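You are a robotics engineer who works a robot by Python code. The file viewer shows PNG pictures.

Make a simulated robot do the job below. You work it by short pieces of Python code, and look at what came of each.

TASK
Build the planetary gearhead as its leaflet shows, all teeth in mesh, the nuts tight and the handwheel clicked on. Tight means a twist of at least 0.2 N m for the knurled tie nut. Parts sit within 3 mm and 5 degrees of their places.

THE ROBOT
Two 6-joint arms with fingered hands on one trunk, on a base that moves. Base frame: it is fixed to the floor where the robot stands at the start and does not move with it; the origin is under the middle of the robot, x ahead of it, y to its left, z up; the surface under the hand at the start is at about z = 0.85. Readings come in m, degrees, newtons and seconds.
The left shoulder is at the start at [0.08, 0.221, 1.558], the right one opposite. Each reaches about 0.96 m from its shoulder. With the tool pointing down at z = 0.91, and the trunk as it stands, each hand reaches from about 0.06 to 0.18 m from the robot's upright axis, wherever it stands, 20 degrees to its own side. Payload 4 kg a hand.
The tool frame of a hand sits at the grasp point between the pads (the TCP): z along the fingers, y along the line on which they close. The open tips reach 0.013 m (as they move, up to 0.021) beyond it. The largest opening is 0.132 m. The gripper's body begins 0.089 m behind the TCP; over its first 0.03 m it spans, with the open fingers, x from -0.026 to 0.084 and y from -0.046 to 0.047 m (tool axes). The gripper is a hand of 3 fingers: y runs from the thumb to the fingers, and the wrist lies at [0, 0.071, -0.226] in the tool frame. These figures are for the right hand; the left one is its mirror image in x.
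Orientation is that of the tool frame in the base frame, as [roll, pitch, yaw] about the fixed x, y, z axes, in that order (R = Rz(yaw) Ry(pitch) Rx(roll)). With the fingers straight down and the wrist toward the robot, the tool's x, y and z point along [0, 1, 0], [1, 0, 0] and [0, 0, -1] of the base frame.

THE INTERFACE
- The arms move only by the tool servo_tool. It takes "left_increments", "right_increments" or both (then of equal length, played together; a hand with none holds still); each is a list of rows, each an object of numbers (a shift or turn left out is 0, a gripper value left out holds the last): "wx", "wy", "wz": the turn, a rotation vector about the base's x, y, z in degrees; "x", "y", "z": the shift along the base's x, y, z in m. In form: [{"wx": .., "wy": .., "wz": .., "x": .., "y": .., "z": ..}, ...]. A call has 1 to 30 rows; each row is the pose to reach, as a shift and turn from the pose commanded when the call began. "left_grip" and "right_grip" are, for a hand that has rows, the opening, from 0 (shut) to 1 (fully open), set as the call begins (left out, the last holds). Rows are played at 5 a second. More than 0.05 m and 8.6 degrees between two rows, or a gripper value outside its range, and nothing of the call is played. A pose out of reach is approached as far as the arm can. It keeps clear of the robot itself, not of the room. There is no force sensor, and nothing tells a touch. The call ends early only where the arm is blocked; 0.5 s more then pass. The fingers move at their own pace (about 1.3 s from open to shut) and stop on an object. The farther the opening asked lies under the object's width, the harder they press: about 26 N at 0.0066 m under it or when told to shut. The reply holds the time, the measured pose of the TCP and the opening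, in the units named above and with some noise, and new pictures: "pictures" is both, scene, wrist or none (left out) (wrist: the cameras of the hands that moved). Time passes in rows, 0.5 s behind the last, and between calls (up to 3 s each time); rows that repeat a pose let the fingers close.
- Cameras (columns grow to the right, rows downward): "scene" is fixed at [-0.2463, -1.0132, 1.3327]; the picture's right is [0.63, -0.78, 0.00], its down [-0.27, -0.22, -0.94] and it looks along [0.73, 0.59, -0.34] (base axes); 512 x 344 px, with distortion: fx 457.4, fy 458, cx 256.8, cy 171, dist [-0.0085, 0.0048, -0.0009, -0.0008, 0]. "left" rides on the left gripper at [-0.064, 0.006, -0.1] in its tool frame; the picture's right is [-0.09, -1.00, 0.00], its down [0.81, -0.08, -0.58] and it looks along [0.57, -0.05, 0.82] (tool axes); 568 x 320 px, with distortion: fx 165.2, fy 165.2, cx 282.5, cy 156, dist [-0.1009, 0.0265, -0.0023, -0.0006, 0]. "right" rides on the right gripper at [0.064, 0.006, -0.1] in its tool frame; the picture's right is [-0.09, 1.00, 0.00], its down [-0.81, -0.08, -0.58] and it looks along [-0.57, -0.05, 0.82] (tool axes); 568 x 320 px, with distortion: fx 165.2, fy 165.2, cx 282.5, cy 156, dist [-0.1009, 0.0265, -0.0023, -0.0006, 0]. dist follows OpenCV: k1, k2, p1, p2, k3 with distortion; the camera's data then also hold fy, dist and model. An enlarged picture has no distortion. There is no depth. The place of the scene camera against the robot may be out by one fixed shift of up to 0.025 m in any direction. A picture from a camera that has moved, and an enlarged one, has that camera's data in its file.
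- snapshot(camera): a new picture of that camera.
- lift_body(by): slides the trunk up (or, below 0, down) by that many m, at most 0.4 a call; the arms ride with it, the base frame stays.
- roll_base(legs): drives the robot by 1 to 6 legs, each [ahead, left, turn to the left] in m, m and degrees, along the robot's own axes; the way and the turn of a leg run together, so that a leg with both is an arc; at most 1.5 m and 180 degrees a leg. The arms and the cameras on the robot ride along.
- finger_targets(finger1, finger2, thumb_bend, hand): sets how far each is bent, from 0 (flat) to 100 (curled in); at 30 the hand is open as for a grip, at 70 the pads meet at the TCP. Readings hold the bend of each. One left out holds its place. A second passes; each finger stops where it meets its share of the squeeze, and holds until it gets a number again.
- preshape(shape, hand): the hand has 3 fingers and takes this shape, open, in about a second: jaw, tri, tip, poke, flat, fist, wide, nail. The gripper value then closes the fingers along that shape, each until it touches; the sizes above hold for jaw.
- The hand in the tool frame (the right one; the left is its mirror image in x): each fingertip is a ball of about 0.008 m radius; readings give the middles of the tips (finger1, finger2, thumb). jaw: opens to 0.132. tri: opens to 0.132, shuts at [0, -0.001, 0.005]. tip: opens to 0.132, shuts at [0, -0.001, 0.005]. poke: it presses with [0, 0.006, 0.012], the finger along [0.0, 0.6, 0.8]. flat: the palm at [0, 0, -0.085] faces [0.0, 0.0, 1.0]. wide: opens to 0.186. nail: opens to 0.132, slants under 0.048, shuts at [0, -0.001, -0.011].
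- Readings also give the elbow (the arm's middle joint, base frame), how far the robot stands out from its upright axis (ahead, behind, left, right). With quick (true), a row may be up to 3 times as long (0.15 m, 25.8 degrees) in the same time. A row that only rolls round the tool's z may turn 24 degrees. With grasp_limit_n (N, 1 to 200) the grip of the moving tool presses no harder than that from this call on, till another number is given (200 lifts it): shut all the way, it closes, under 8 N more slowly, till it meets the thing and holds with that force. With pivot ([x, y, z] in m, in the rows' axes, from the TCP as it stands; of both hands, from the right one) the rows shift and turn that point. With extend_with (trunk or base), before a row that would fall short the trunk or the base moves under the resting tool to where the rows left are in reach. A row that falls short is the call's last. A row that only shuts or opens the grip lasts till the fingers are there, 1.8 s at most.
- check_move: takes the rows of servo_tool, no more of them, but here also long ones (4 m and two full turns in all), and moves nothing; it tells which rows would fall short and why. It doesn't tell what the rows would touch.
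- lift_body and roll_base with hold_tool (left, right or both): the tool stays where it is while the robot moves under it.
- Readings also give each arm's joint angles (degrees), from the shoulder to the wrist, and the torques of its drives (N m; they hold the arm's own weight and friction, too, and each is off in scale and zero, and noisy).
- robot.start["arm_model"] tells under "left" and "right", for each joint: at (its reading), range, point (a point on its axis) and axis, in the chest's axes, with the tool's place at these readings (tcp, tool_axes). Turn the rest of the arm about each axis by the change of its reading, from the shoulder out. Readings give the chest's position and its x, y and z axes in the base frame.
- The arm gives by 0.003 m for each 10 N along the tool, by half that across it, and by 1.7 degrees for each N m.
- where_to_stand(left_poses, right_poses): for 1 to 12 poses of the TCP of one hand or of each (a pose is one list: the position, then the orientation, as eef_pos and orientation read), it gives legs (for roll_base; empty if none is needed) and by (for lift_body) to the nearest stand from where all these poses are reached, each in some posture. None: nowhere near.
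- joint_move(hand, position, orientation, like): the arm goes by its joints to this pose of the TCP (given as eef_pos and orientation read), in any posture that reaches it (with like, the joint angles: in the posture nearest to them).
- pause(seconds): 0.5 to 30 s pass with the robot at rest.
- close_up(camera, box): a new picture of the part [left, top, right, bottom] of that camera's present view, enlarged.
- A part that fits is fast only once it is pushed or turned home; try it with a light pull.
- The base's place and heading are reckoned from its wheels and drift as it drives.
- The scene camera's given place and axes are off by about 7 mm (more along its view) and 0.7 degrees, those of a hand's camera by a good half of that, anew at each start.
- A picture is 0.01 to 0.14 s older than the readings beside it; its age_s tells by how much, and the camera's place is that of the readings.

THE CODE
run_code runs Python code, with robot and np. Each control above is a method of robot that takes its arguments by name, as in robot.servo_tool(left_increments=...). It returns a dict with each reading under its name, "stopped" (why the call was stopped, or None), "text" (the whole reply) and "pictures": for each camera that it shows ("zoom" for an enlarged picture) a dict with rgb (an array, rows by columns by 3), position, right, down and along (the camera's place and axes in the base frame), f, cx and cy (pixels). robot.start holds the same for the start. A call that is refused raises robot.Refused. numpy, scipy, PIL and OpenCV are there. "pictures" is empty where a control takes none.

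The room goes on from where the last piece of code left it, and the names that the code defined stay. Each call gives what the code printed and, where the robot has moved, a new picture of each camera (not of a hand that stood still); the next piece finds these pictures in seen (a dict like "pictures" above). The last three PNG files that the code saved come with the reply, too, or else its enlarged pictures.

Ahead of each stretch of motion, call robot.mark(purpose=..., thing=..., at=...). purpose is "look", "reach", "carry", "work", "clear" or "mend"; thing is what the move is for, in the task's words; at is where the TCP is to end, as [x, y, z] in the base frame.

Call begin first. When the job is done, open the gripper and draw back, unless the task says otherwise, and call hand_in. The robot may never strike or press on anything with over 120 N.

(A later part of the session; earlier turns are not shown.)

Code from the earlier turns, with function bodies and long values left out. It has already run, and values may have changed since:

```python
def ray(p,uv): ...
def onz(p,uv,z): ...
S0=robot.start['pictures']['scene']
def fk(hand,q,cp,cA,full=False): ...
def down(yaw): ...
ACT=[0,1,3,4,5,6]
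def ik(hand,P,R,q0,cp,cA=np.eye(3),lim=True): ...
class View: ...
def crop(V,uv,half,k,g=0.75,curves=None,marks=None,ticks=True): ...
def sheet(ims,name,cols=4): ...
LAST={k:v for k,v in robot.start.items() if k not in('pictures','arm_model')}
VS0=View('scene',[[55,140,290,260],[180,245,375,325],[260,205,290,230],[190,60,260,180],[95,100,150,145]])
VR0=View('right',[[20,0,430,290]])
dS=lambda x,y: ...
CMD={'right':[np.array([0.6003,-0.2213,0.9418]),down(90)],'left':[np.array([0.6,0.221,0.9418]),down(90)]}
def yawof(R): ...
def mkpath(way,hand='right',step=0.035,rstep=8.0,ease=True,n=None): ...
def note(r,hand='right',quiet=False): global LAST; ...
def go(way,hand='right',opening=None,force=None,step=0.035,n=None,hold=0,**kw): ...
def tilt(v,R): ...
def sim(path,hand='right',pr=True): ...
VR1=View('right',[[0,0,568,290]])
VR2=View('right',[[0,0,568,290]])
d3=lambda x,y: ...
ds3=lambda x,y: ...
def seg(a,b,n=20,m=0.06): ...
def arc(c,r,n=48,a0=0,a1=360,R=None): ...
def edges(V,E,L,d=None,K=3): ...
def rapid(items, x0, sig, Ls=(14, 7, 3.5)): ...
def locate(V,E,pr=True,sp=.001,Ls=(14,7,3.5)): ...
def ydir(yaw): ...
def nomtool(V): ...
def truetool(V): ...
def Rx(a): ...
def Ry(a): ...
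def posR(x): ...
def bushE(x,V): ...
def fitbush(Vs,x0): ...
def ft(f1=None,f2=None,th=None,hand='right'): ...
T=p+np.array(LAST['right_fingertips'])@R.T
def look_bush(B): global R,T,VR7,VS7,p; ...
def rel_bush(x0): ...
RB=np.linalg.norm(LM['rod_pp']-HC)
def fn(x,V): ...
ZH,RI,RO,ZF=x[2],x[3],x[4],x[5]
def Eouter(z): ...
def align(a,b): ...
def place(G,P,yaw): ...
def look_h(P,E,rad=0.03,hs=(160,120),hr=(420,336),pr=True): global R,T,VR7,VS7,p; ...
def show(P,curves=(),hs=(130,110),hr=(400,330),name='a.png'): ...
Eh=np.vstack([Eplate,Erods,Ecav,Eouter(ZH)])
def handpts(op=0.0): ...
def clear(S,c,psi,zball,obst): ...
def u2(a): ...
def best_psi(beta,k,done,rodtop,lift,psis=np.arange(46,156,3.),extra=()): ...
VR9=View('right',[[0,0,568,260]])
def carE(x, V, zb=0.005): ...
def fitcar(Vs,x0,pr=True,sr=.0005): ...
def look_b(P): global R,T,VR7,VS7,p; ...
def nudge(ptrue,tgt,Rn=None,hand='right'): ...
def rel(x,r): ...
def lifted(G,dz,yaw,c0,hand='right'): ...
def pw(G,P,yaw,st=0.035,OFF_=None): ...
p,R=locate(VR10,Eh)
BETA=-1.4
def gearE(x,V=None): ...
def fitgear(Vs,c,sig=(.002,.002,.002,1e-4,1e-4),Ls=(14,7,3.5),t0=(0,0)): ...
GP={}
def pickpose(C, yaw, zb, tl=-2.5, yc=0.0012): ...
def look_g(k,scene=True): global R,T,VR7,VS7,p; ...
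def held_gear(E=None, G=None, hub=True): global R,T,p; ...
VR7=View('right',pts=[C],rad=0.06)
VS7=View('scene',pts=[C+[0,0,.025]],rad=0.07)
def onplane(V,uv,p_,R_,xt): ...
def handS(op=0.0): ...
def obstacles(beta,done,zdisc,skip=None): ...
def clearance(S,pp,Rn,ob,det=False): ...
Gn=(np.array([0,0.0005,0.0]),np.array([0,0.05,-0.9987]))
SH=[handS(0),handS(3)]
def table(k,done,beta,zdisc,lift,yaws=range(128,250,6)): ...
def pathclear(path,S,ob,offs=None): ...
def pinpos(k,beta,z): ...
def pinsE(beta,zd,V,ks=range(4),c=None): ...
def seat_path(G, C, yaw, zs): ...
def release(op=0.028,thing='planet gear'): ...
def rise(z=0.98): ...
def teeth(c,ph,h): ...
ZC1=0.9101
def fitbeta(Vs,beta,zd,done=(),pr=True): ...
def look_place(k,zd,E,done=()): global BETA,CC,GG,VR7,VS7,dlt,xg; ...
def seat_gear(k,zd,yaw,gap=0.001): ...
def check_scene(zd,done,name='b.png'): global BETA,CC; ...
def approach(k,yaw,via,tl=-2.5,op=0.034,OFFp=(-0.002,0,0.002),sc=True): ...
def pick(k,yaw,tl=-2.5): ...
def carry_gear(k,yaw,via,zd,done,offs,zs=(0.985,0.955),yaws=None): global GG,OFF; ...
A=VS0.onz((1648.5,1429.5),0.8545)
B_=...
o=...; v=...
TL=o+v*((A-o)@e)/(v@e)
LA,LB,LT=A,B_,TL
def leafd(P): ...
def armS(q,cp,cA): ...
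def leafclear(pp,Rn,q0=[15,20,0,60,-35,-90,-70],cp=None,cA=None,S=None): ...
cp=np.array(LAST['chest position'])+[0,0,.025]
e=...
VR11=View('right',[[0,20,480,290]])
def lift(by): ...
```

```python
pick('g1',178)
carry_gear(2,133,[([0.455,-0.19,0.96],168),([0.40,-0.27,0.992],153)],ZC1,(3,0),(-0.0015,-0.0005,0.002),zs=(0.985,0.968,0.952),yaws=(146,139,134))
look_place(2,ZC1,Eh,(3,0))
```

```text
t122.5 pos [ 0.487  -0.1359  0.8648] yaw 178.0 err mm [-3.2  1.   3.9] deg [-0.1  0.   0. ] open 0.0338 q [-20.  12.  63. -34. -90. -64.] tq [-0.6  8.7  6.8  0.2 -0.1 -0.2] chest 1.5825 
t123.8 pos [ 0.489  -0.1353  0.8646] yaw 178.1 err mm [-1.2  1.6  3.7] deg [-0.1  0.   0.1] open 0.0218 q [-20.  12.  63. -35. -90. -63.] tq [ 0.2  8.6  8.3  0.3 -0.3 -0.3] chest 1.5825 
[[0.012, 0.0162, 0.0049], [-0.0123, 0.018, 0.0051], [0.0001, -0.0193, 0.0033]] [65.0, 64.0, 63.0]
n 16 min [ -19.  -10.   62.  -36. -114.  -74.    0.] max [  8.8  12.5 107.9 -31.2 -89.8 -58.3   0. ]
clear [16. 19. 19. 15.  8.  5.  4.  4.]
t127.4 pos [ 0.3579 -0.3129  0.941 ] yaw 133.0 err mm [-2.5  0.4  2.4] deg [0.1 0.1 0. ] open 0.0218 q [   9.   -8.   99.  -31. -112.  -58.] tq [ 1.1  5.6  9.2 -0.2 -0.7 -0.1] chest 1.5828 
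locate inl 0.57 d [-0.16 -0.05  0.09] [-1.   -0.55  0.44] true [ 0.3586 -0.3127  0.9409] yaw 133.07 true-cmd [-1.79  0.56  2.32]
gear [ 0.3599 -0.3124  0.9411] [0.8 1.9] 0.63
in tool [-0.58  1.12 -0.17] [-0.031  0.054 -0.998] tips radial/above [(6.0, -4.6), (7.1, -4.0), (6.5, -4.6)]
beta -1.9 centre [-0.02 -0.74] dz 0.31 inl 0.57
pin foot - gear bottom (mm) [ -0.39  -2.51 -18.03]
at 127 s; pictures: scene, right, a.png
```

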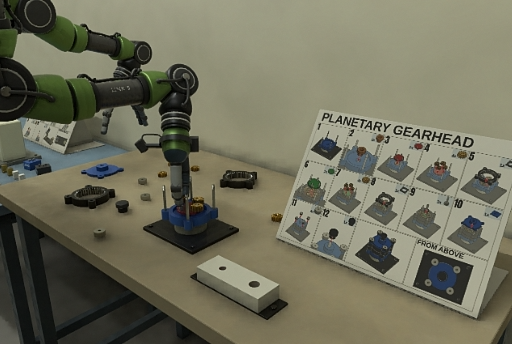

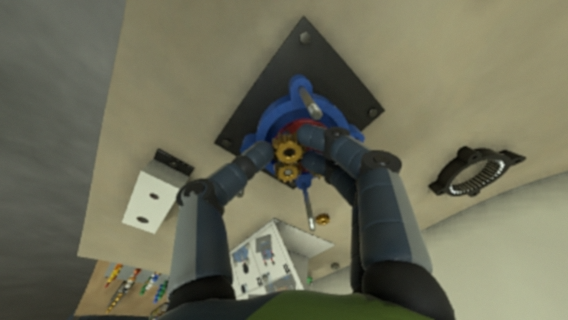

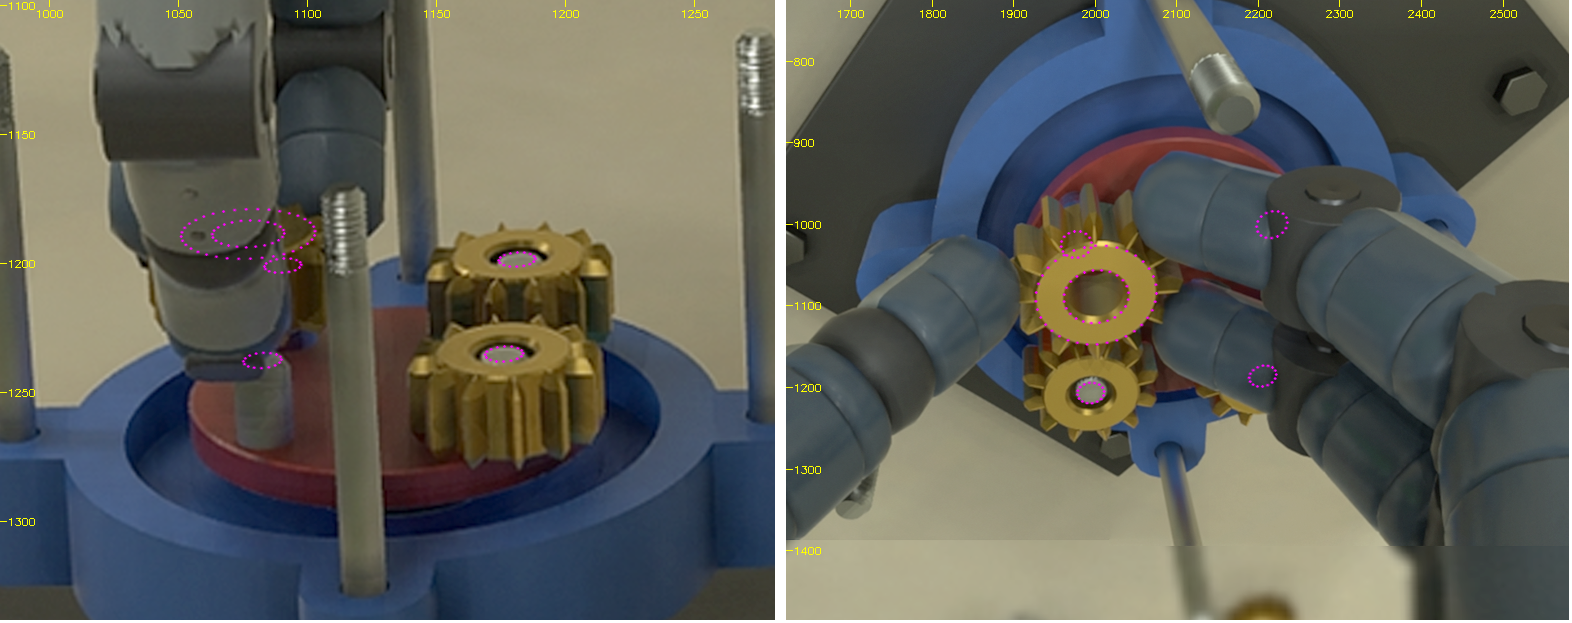

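```python
CC=CC+[0,0.0002]
seat_gear(2,ZC1,133)
look_place(2,ZC1,Eh,(3,0))
```

```text
t129.1 pos [ 0.3576 -0.3128  0.9231] yaw 133.0 err mm [-2.   2.6  1.6] deg [0.1 0.2 0.1] open 0.0218 q [   9.   -9.   97.  -31. -108.  -56.] tq [-0.4  5.6  8.9 -0.2 -0.6 -0.1] chest 1.5828 
locate inl 0.56 d [-0.06  0.01 -0.  ] [ 0.51  0.07 -0.27] true [ 0.3584 -0.315   0.9233] yaw 132.93 true-cmd [-1.21  0.46  1.78]
gear [ 0.3595 -0.3146  0.9237] [ 1.4 -0.5] 0.67
in tool [-0.49  1.09 -0.28] [-0.04   0.033 -0.999] tips radial/above [(5.9, -5.2), (7.2, -4.3), (6.6, -4.3)]
beta -1.7 centre [ 0.12 -0.87] dz 0.24 inl 0.57
pin foot - gear bottom (mm) [-0.45 -0.69 -0.58]
at 129 s; pictures: scene, right, a.png
```

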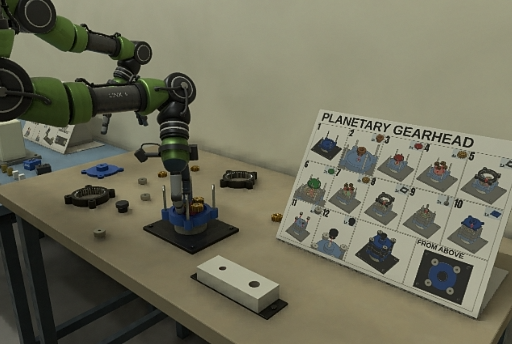

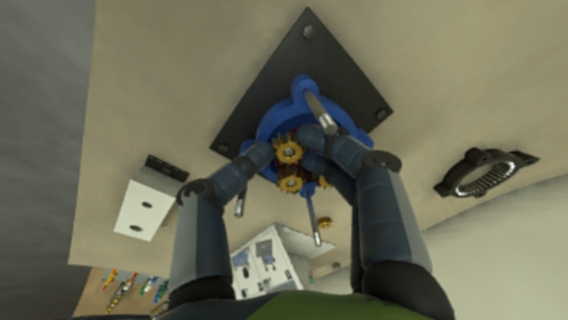

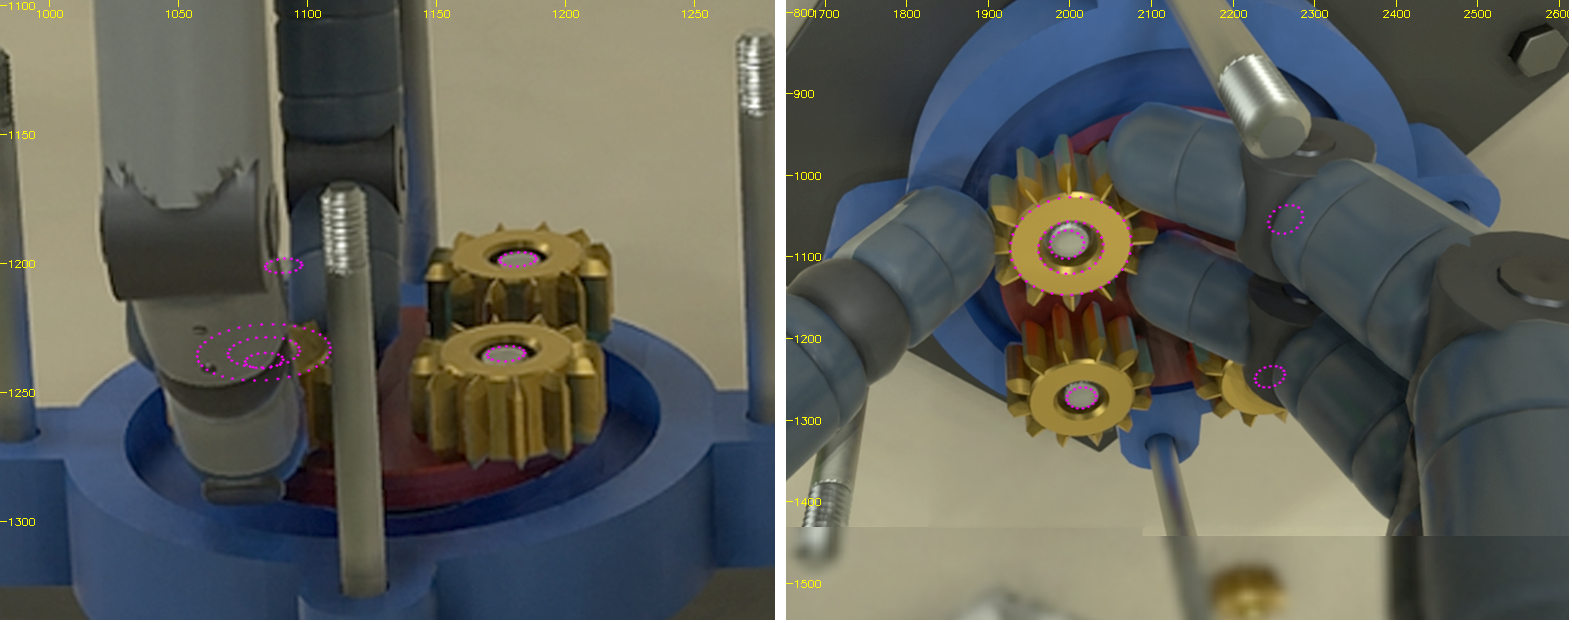

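```python
def rise_turn(sched):
    c,Rc=CMD['right'];y0=yawof(Rc)
    go([(c+[0,0,.012],Rc,.008)]+[(np.r_[c[:2],z],tilt([0,0,y-y0],Rc),.02) for z,y in sched],quiet=True)
release();rise_turn([(0.952,134),(0.968,139),(0.985,147)])
approach('g2',245,[((0.42,-0.22,0.99),175),((0.52,-0.06,0.96),225)],OFFp=(-0.001,0.001,0.001))
check_scene(ZC1,(3,0,2))
```

```text
n 18 min [ -30.  -10.   43.  -40. -110. -112.    0.] max [  4.1  27.  108.5 -35.2 -53.5 -74.5   0. ]
t136.6 pos [0.5755 0.0141 0.8842] yaw 244.7 err mm [-1.1  2.1  1.7] deg [-0.  -0.  -0.3] open 0.0355 q [ -31.   25.   46.  -38.  -55. -106.] tq [ 0.1 12.4  9.7 -0.4 -0.4 -0.2] chest 1.5824 
inl 0.88 d [-0.5  0.8 -0.2] true [0.5738 0.0137 0.8843] true-cmd [-2.8  1.7  1.7] gear in tool [-0.2 -1.4 20.2] tips over table [29.  29.3 27.3]
beta -2.2 centre [ 0.42 -0.34] dz 0.15 inl 0.61
at 137 s; pictures: scene, right, a.png, b.png
```

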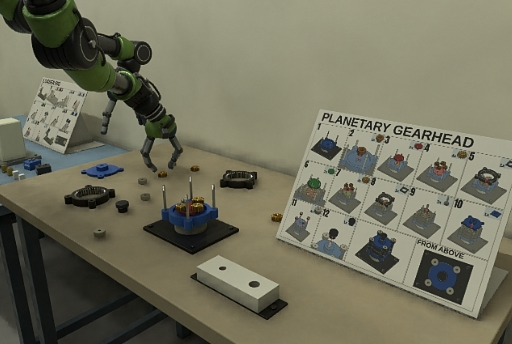

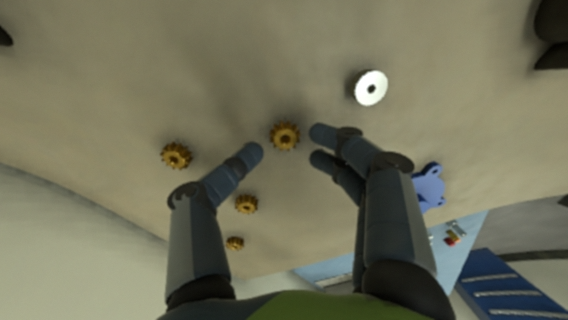

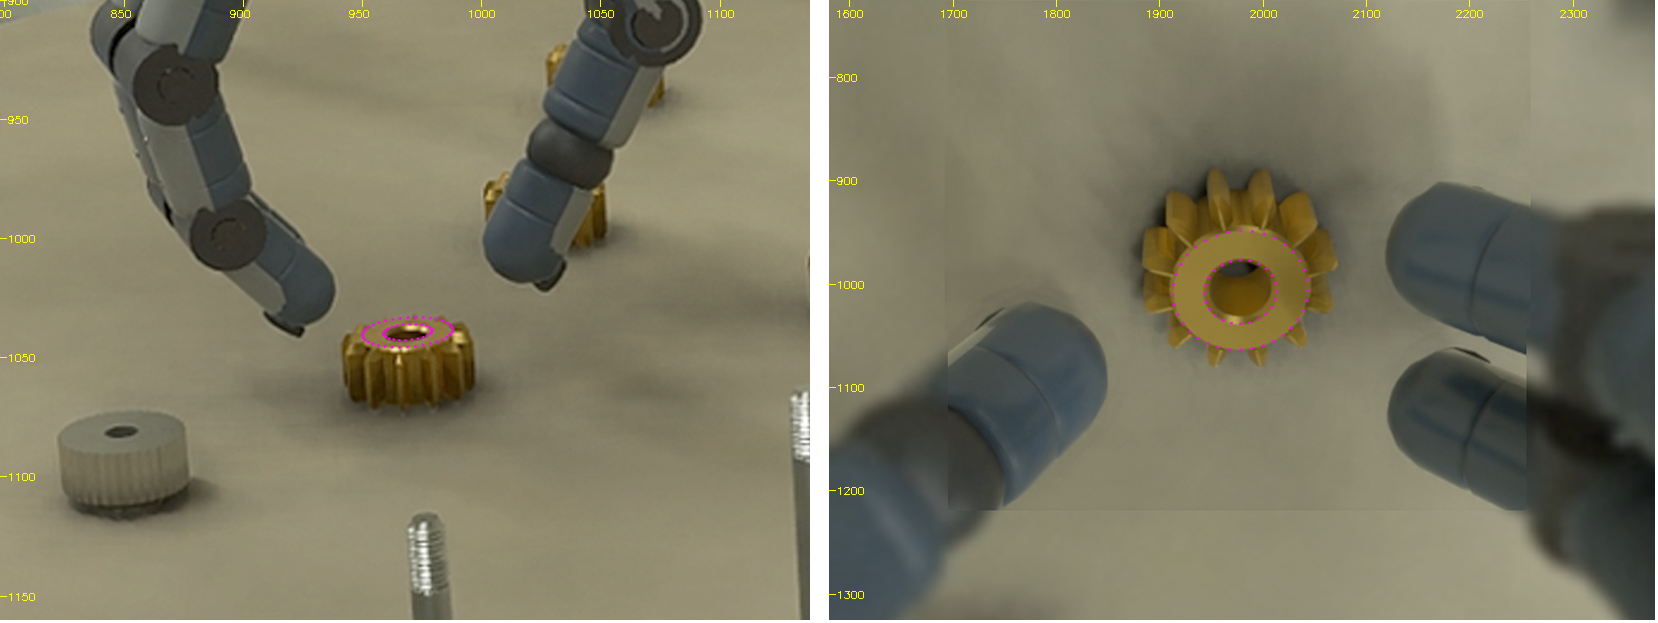

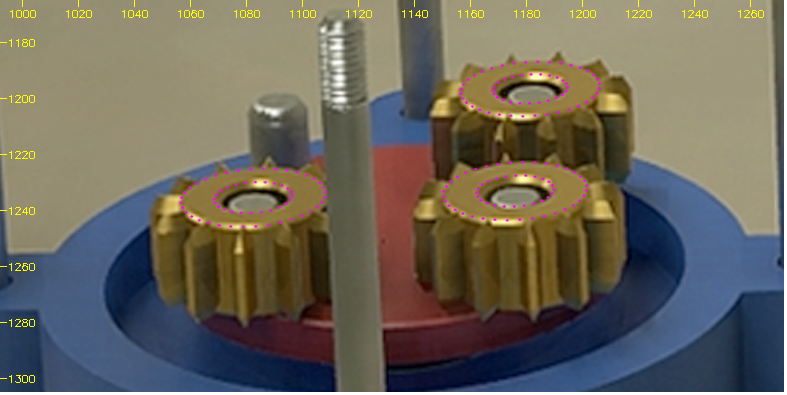

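```python
pick('g2',245)
carry_gear(1,178,[([0.53,-0.05,0.95],230),([0.43,-0.21,0.99],192)],ZC1,(3,0,2),(-0.0015,0.001,0.002))
look_place(1,ZC1,Eh,(3,0,2))
```

```text
t138.2 pos [0.5759 0.0125 0.8645] yaw 244.7 err mm [-2.   0.9  3.1] deg [-0.  -0.1 -0.3] open 0.0355 q [ -31.   29.   36.  -42.  -50. -101.] tq [-1.1 11.   6.2  0.2 -0.2 -0.1] chest 1.5818 
t139.5 pos [0.5784 0.013  0.8652] yaw 244.6 err mm [0.5 1.4 3.8] deg [-0.  -0.3 -0.4] open 0.0219 q [ -31.   29.   36.  -42.  -50. -101.] tq [ 0.5 12.3  5.7  0.3 -0.4 -0.2] chest 1.5826 
[[0.012, 0.0172, 0.0053], [-0.0123, 0.0162, 0.0055], [-0.0006, -0.019, 0.0027]] [65.0, 65.0, 63.0]
n 21 min [ -30.  -11.   35.  -41.  -96. -108.    0.] max [  2.2  29.7 109.1 -35.3 -49.1 -90.3   0. ]
clear [17. 19. 21. 17. 16. 16. 11. 10.]
t144.5 pos [ 0.3837 -0.2924  0.9417] yaw 177.8 err mm [-1.8 -0.4  3.1] deg [ 0.2  0.1 -0.2] open 0.0216 q [  2. -12. 102. -37. -90. -90.] tq [ 0.4  5.1 10.1 -0.4 -0.3 -0.2] chest 1.5812 
locate inl 0.60 d [-0.01 -0.06  0.1 ] [-0.05  0.92 -0.51] true [ 0.3842 -0.2915  0.9401] yaw 177.72 true-cmd [-1.25  0.53  1.51]
gear [ 0.3839 -0.2912  0.9409] [-1.3  1.6] 0.89
in tool [ 0.37  0.26 -0.82] [-0.026  0.068 -0.997] tips radial/above [(7.1, -5.3), (7.0, -4.9), (5.3, -4.8)]
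beta -2.4 centre [ 0.26 -0.83] dz 0.41 inl 0.64
pin foot - gear bottom (mm) [  0.82  -0.11 -17.85]
at 145 s; pictures: scene, right, a.png
```

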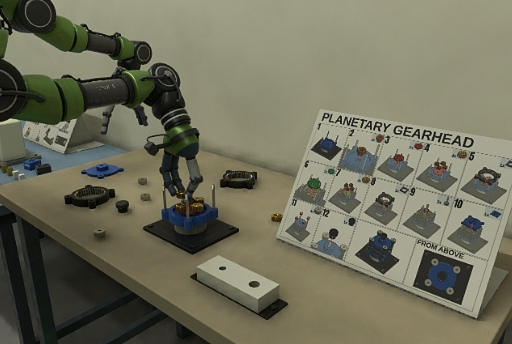

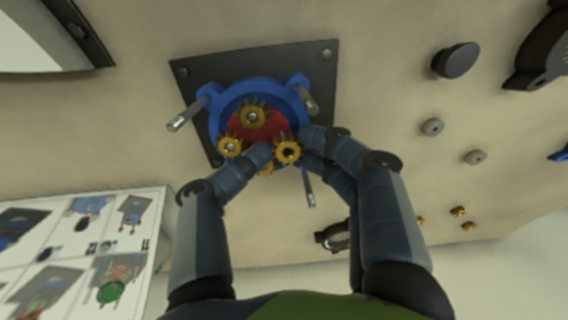

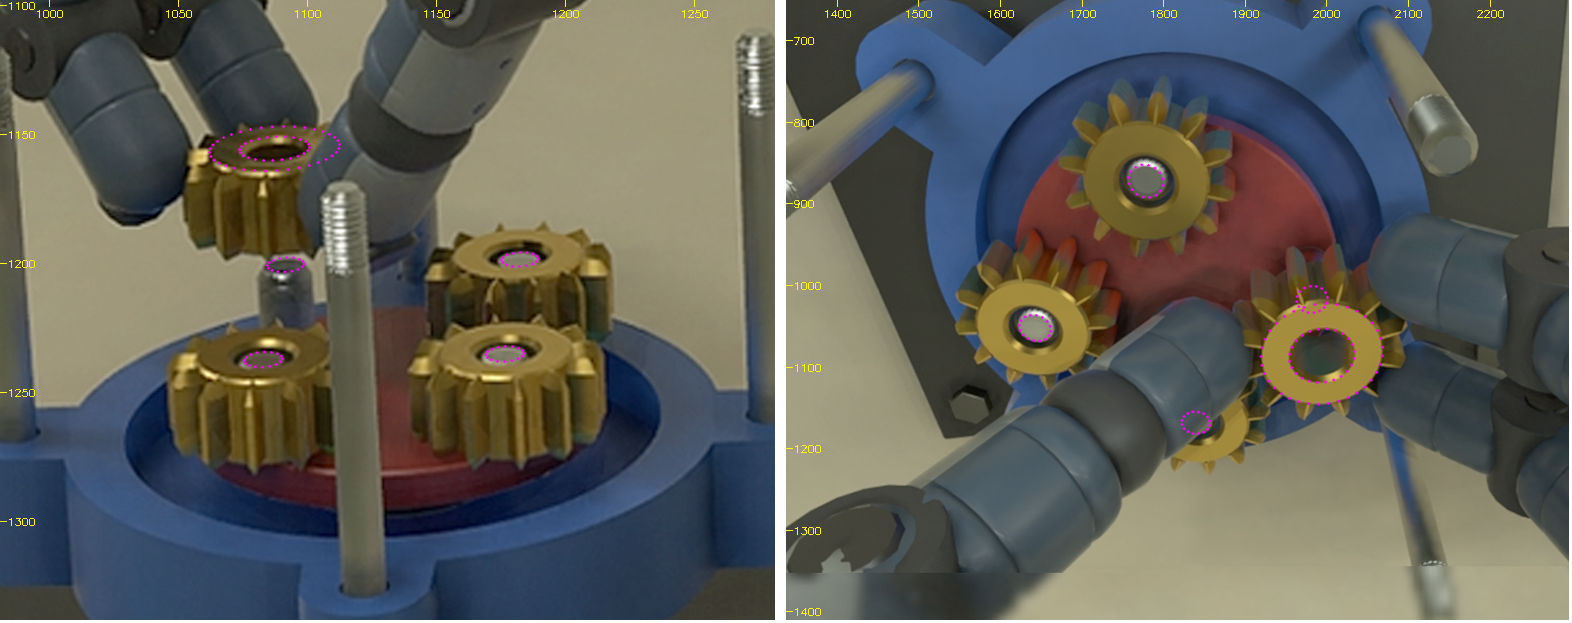

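```python
CC=CC+[0,0.0003]
seat_gear(1,ZC1,178,gap=0.002)
look_place(1,ZC1,Eh,(3,0,2))
```

```text
t146.3 pos [ 0.3857 -0.2914  0.9249] yaw 178.3 err mm [-0.2  0.7  2.1] deg [0.  0.1 0.1] open 0.0202 q [  3. -12. 100. -36. -86. -89.] tq [ 0.8  4.6  9.9 -0.3 -0.3 -0.2] chest 1.5812 
locate inl 0.58 d [-0.   -0.04 -0.07] [ 0.66 -0.02  0.56] true [ 0.3847 -0.2908  0.9249] yaw 178.26 true-cmd [-1.29  1.34  2.12]
gear [ 0.3843 -0.2914  0.9254] [2.4 0.5] 0.85
in tool [ 0.34 -0.64 -0.6 ] [-0.034  0.025 -0.999] tips radial/above [(6.2, -5.2), (6.7, -4.8), (5.2, -4.8)]
beta -2.1 centre [ 0.27 -0.24] dz 0.30 inl 0.60
pin foot - gear bottom (mm) [ 0.04 -0.16 -2.33]
at 146 s; pictures: scene, right, a.png
```

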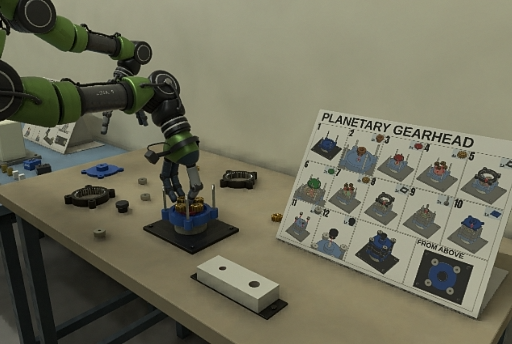

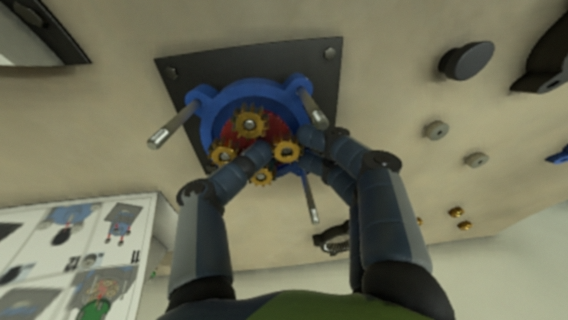

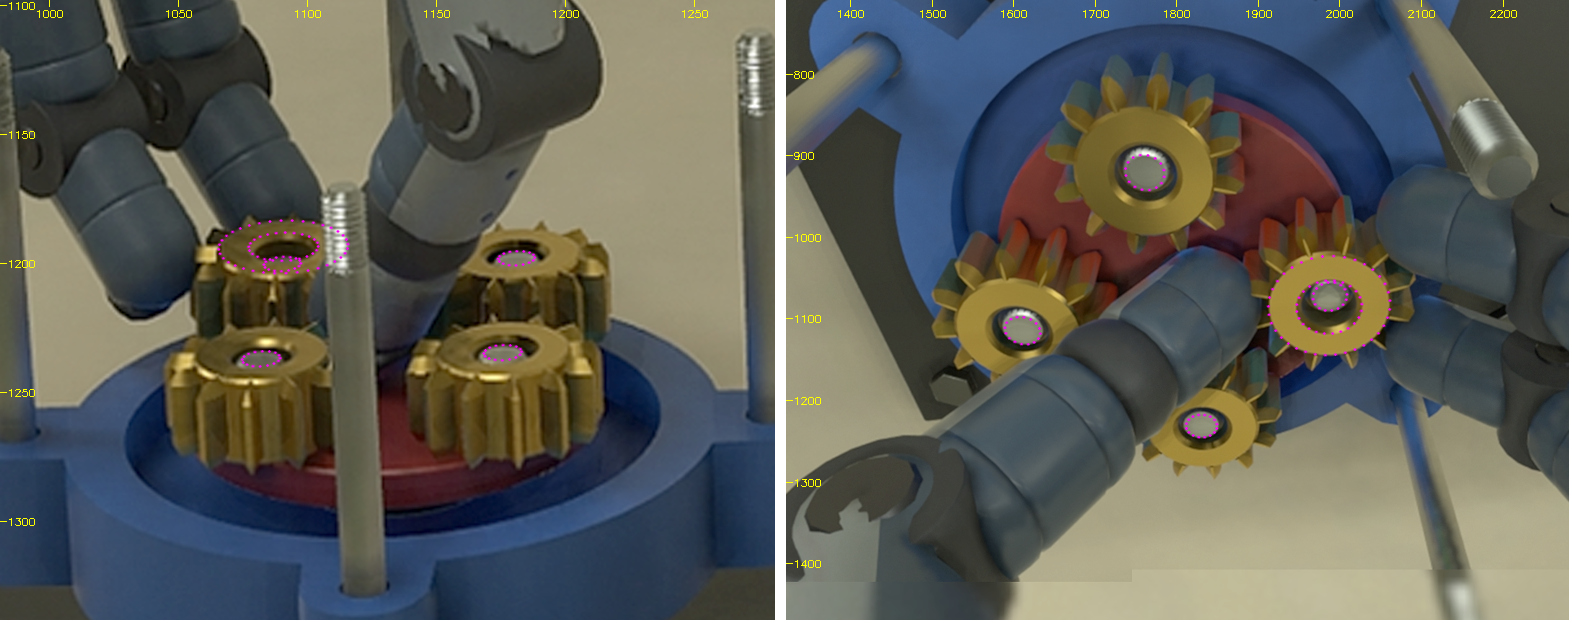

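```python
release(0.027);rise()
check_scene(ZC1,(0,1,2,3))
VR12=View('right',[[150,0,568,260]]);locate(VR12,Eh)
def ringE(x,V=None,H=None):
    # x: top centre, tilts, lug angle
    Rb=posR(x);c=x[:3];a0=np.degrees(x[5]);E=[]
    for k in range(4):
        E+=[arc(c+Rb@np.r_[RB*u2(a0+90*k),0],.00325,14,R=Rb),arc(c,RO,12,a0+90*k+16,a0+90*k+74,R=Rb),arc(c+Rb@np.r_[RB*u2(a0+90*k),0],.0088,8,a0+90*k-75,a0+90*k+90,R=Rb)]
    return np.vstack(E)
def fitring(Vs,x0,sig=(.002,.002,.002,.04,.04,.05),Ls=(14,7,3.5),fn=None):
    x,fr,sd=rapid([(V,(lambda x,V=V:((fn or ringE)(x),None))) for V in Vs],x0,sig,Ls=Ls);print('ring',x[:3],'tilt',np.degrees(x[3:5]).round(1),'lug %.2f inl %.2f'%(np.degrees(x[5]),fr));return x
def initsq(V,uvs,z):
    P=np.array([V.onz(u,z) for u in uvs]);c=P.mean(0);a=np.angle(np.mean(((P[:,0]-c[0])+1j*(P[:,1]-c[1]))**4))/4;return np.r_[c,0,0,a]
xA=fitring([VS0,VR2,VR9,VR12],initsq(VS0,[dS(113,287),dS(206,240),dS(310,259),dS(223,307)],.8707),sig=(.002,.002,.002,1e-4,1e-4,.05))
xB=fitring([VS0,VR0,VR1],initsq(VS0,[dS(953,180),dS(836,174),dS(811,215),dS(930,221)],.8707),sig=(.002,.002,.002,1e-4,1e-4,.05))
sheet([crop(VS0,VS0.proj(x[:3]-[0,0,.008])[0],(170,90),2.2,g=.55,curves=[ringE(x)[:,:3]]) for x in (xA,xB)],'a.png')
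```

```text
beta -2.5 centre [ 0.34 -0.27] dz 0.30 inl 0.60
locate inl 0.76 d [-0.   -0.11 -0.04] [-0.37 -0.19 -0.38] true [ 0.384 -0.29   0.981] yaw 178.26 true-cmd [-1.95  2.1   1.02]
ring [0.3371 0.0198 0.871 ] tilt [-0.  0.] lug -27.36 inl 0.57
ring [ 0.6811 -0.1983  0.8706] tilt [-0. -0.] lug -14.74 inl 0.87
at 149 s; pictures: scene, right, b.png, a.png
```

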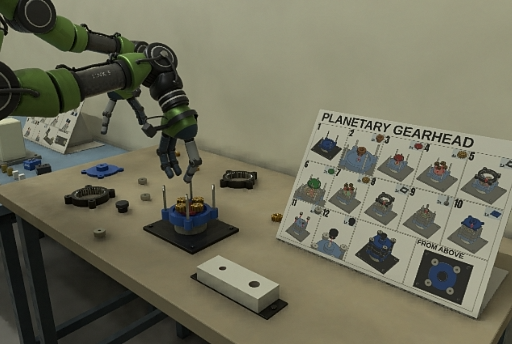

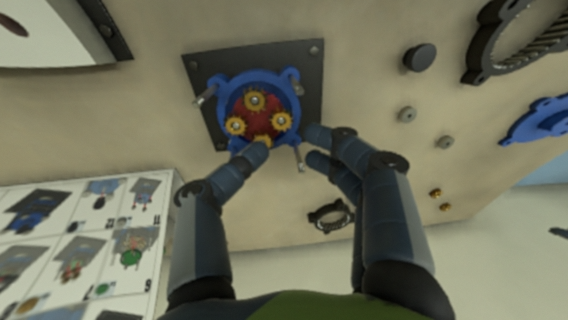

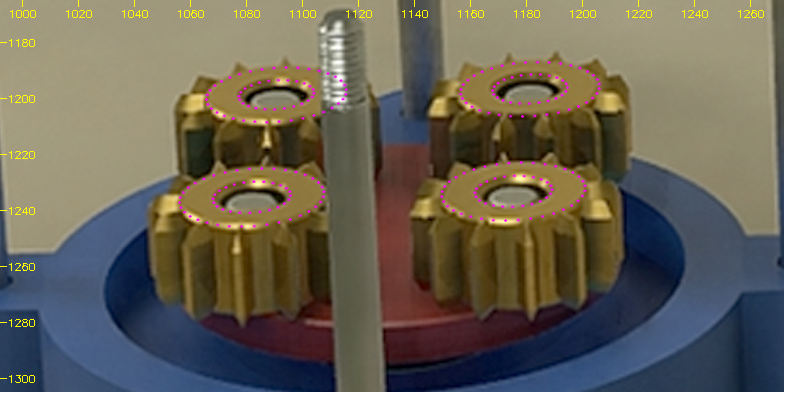

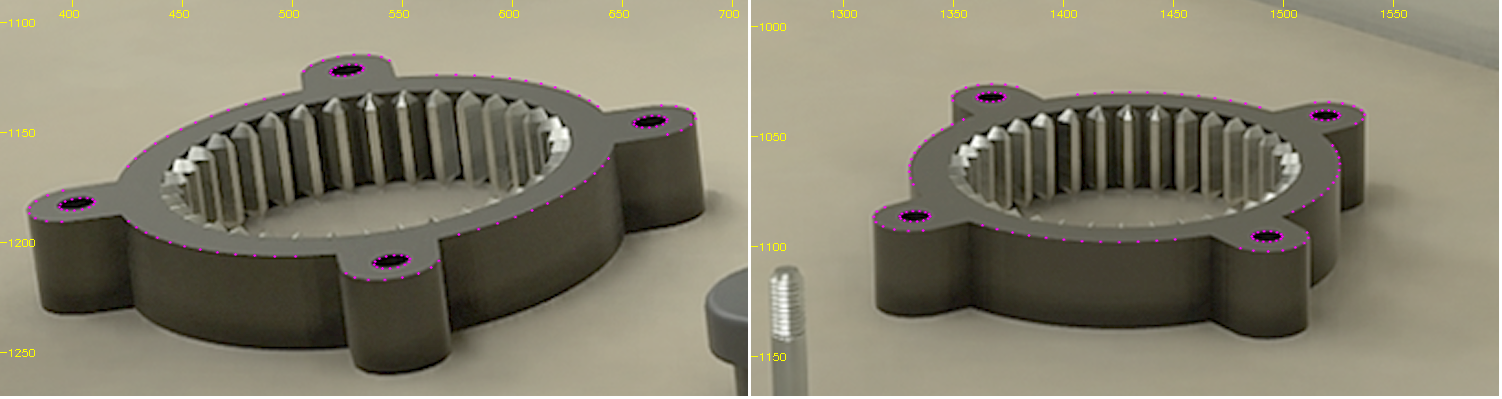

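```python
robot.mark(purpose='reach',thing='ring gear',at=[0.337,0.02,0.866])
YA=np.degrees(xA[5])+45+90+90
def ringpose(x,yaw,zb): Rn=down(yaw);return np.r_[x[:2],zb]-Rn@np.array([0,0.0006,0.0046]),Rn
OFF=np.array([-0.002,0.001,0.002])
pp,Rn=ringpose(xA,YA,0.892)
W=[((0.365,-0.17,0.98),188),(pp-OFF+[0,-0.02,0.045],YA),(pp-OFF+[0,0,0.012],YA,.018),(pp-OFF,YA,.007)]
sim(mkpath(W));go(W,opening=0.112)
def look_r(x,fn=None):
    global VR7,VS7,p,R,T
    VR7=View('right',pts=[x[:3]],rad=0.07);VS7=View('scene',pts=[x[:3]+[0,0,.01]],rad=0.075)
    p,R=locate(VR7,(fn or ringE)(x),Ls=(20,10,4));T=p+np.array(LAST['right_fingertips'])@R.T;print('in tool',(R.T@(x[:3]-p)*1e3).round(1),LAST['right_fingertips'])
    show(x[:3],[(fn or ringE)(x)],hs=(200,140),hr=(600,450))
look_r(xA)
```

```text
n 14 min [ -52.  -13.   79.  -40. -112.  -92.    0.] max [ -1.3   2.7 110.2 -33.2 -95.7 -57.7   0. ]
t152.0 pos [0.3375 0.0198 0.8966] yaw 197.6 err mm [-1.8  1.6  2. ] deg [ 0.1  0.  -0. ] open 0.1119 q [ -53.    2.   80.  -33. -105.  -57.] tq [ 0.7  7.8  9.  -0.3 -0.7 -0.2] chest 1.583 
locate inl 0.91 d [-0.04 -0.03 -0.03] [-0.32 -0.76  0.14] true [0.3365 0.0201 0.8958] yaw 197.60 true-cmd [-2.74  1.85  1.23]
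in tool [-0.5 -0.4 24.8] [[0.0127, 0.0642, 0.0048], [-0.0121, 0.0645, 0.0056], [0.0002, -0.0654, 0.004]]
at 152 s; pictures: scene, right, a.png
```

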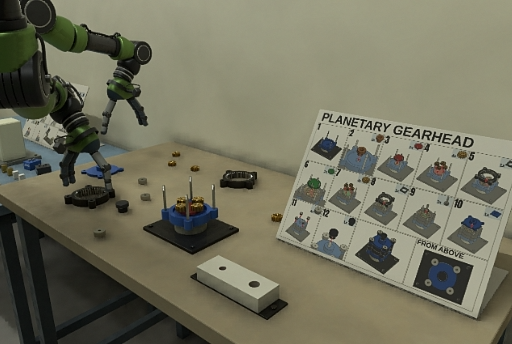

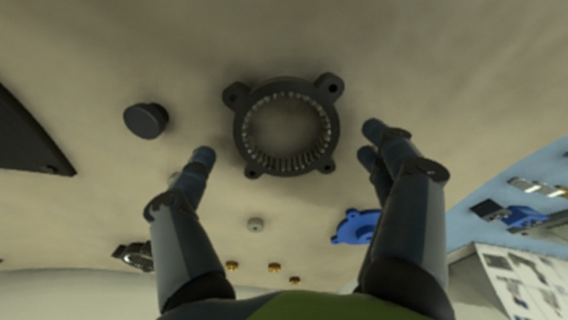

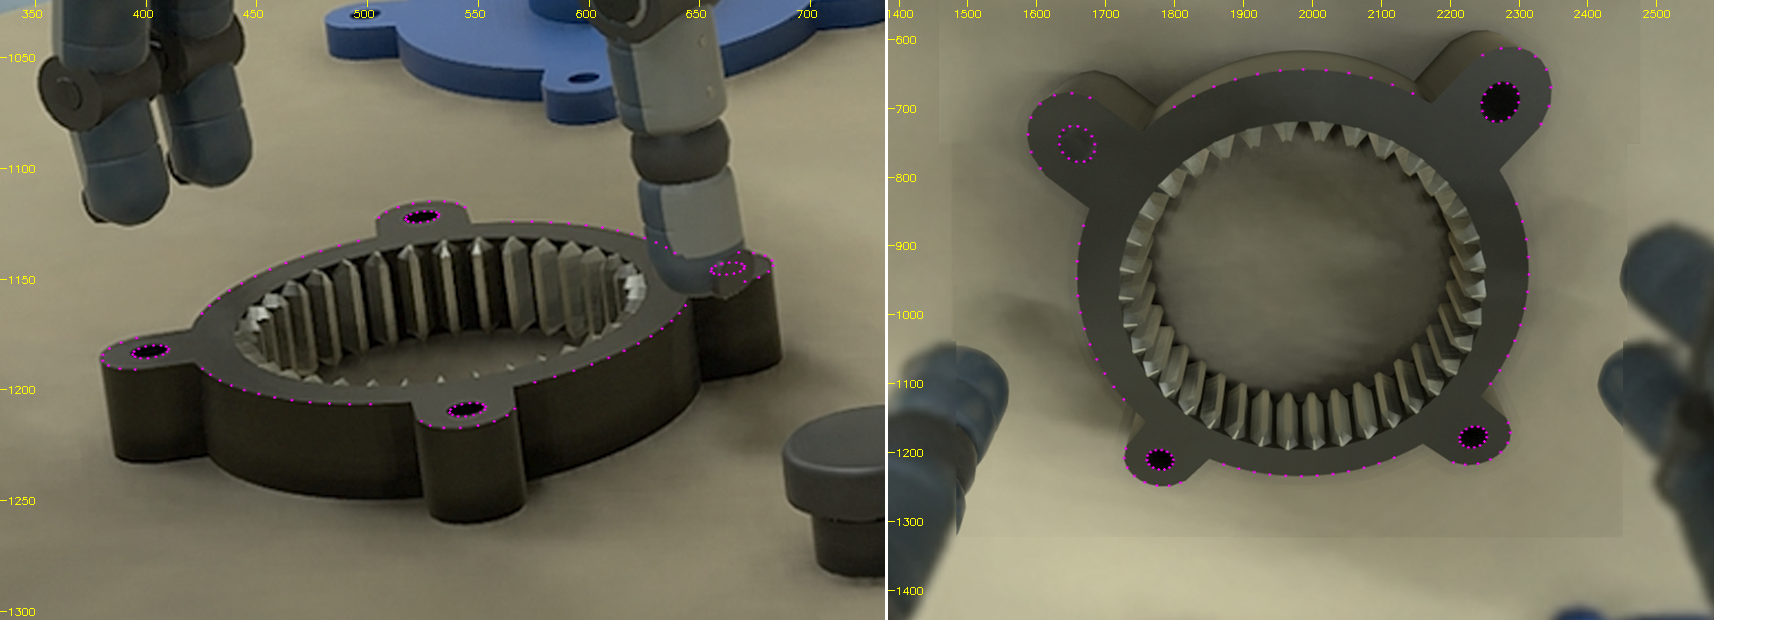

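```python
import inspect
names=['go','mkpath','play','chk','sim','ik','fk','chest','note','ft','lift','nudge','place','pw','seat_path','release','rise','rise_turn','leafd','leafclear','armS','handS','clearance','obstacles','pathclear','truetool','locate','rapid','arc','seg','triv','height','fitcirc','fit3','crop','sheet','show','ball','tips','posR','rel','look_h','carE','fitcar','gearE','fitgear','approach','look_g','pick','carry_gear','look_place','seat_gear','check_scene','fitbeta','pinpos','ringE','fitring','initsq','ringpose','look_r','dS','down','tilt','ydir','u2','Eouter']
ok=0
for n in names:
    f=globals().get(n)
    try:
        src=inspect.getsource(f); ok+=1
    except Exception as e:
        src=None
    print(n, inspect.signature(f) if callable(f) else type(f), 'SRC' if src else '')
print(CMD['right'], p, YA, xA, OFF)
print({k:v for k,v in LAST.items() if k not in ('pictures','text')})
```

```text
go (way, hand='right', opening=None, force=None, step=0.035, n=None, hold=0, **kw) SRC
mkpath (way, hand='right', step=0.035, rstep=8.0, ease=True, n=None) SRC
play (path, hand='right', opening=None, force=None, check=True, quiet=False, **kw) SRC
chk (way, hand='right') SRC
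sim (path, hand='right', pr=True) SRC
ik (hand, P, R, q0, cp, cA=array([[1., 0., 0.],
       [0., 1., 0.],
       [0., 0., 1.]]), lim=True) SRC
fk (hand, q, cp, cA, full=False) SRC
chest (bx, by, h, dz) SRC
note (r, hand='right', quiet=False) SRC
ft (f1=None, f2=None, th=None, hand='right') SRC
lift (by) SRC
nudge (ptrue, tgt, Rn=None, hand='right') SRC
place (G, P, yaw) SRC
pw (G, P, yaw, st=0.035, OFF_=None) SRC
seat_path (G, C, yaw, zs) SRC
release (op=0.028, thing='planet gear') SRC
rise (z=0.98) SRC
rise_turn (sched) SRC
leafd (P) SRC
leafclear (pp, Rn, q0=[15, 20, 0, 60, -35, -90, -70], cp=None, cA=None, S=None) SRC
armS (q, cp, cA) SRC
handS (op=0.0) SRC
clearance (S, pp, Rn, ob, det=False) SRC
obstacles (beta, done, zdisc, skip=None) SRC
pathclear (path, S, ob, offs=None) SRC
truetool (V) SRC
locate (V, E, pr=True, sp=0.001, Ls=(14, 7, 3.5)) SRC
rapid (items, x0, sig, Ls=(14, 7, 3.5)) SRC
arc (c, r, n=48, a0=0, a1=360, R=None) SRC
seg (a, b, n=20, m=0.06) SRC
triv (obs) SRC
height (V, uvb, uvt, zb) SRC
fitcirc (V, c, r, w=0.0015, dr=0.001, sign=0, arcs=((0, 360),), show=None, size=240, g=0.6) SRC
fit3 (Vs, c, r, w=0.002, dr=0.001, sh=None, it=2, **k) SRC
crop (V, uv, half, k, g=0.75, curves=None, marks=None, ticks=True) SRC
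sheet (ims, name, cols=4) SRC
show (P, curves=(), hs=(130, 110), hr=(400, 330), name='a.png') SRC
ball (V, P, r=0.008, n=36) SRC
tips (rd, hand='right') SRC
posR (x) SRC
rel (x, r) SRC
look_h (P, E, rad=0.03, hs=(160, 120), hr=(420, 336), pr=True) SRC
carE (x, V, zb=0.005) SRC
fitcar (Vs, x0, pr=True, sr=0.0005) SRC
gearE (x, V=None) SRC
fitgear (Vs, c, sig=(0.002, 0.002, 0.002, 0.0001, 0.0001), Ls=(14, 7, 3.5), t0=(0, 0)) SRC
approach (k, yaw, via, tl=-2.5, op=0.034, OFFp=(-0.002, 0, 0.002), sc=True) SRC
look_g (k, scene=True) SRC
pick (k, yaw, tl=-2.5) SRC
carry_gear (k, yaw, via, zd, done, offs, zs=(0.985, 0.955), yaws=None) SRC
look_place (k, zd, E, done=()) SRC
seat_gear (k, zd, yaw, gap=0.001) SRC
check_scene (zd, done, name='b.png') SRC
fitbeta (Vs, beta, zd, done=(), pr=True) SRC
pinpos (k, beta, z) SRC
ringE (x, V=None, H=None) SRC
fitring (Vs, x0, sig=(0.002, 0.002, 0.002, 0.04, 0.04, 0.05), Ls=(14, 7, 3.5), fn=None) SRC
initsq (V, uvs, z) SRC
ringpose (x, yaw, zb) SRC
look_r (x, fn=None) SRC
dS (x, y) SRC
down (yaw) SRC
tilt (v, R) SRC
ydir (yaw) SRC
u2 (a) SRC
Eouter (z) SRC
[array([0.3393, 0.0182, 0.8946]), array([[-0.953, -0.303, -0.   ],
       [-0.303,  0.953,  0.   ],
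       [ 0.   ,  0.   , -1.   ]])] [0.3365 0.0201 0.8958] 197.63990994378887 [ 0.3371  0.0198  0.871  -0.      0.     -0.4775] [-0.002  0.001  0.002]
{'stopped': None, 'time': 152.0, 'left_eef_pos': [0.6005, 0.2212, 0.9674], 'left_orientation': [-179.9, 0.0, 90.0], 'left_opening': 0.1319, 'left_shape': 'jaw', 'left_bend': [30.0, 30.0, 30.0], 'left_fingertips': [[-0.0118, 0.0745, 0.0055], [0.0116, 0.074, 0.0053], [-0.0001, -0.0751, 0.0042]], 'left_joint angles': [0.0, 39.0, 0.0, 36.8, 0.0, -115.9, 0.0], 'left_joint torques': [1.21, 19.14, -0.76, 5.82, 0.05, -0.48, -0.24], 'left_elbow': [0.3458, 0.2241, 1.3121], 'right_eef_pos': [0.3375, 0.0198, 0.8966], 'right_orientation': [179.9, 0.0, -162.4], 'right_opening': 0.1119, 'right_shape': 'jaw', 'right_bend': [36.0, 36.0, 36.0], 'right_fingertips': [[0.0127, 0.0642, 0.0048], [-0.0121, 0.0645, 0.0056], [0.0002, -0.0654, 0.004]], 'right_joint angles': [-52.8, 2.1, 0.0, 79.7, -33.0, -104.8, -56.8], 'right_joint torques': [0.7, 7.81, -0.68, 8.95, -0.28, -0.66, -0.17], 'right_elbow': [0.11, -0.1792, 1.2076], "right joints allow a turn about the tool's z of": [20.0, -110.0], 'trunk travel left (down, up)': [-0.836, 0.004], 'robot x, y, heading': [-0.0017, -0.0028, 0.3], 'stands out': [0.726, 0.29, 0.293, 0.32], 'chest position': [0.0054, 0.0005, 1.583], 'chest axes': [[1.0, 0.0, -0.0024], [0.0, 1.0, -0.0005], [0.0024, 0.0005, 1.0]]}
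at 152 s; pictures: none, as the robot has not moved
```

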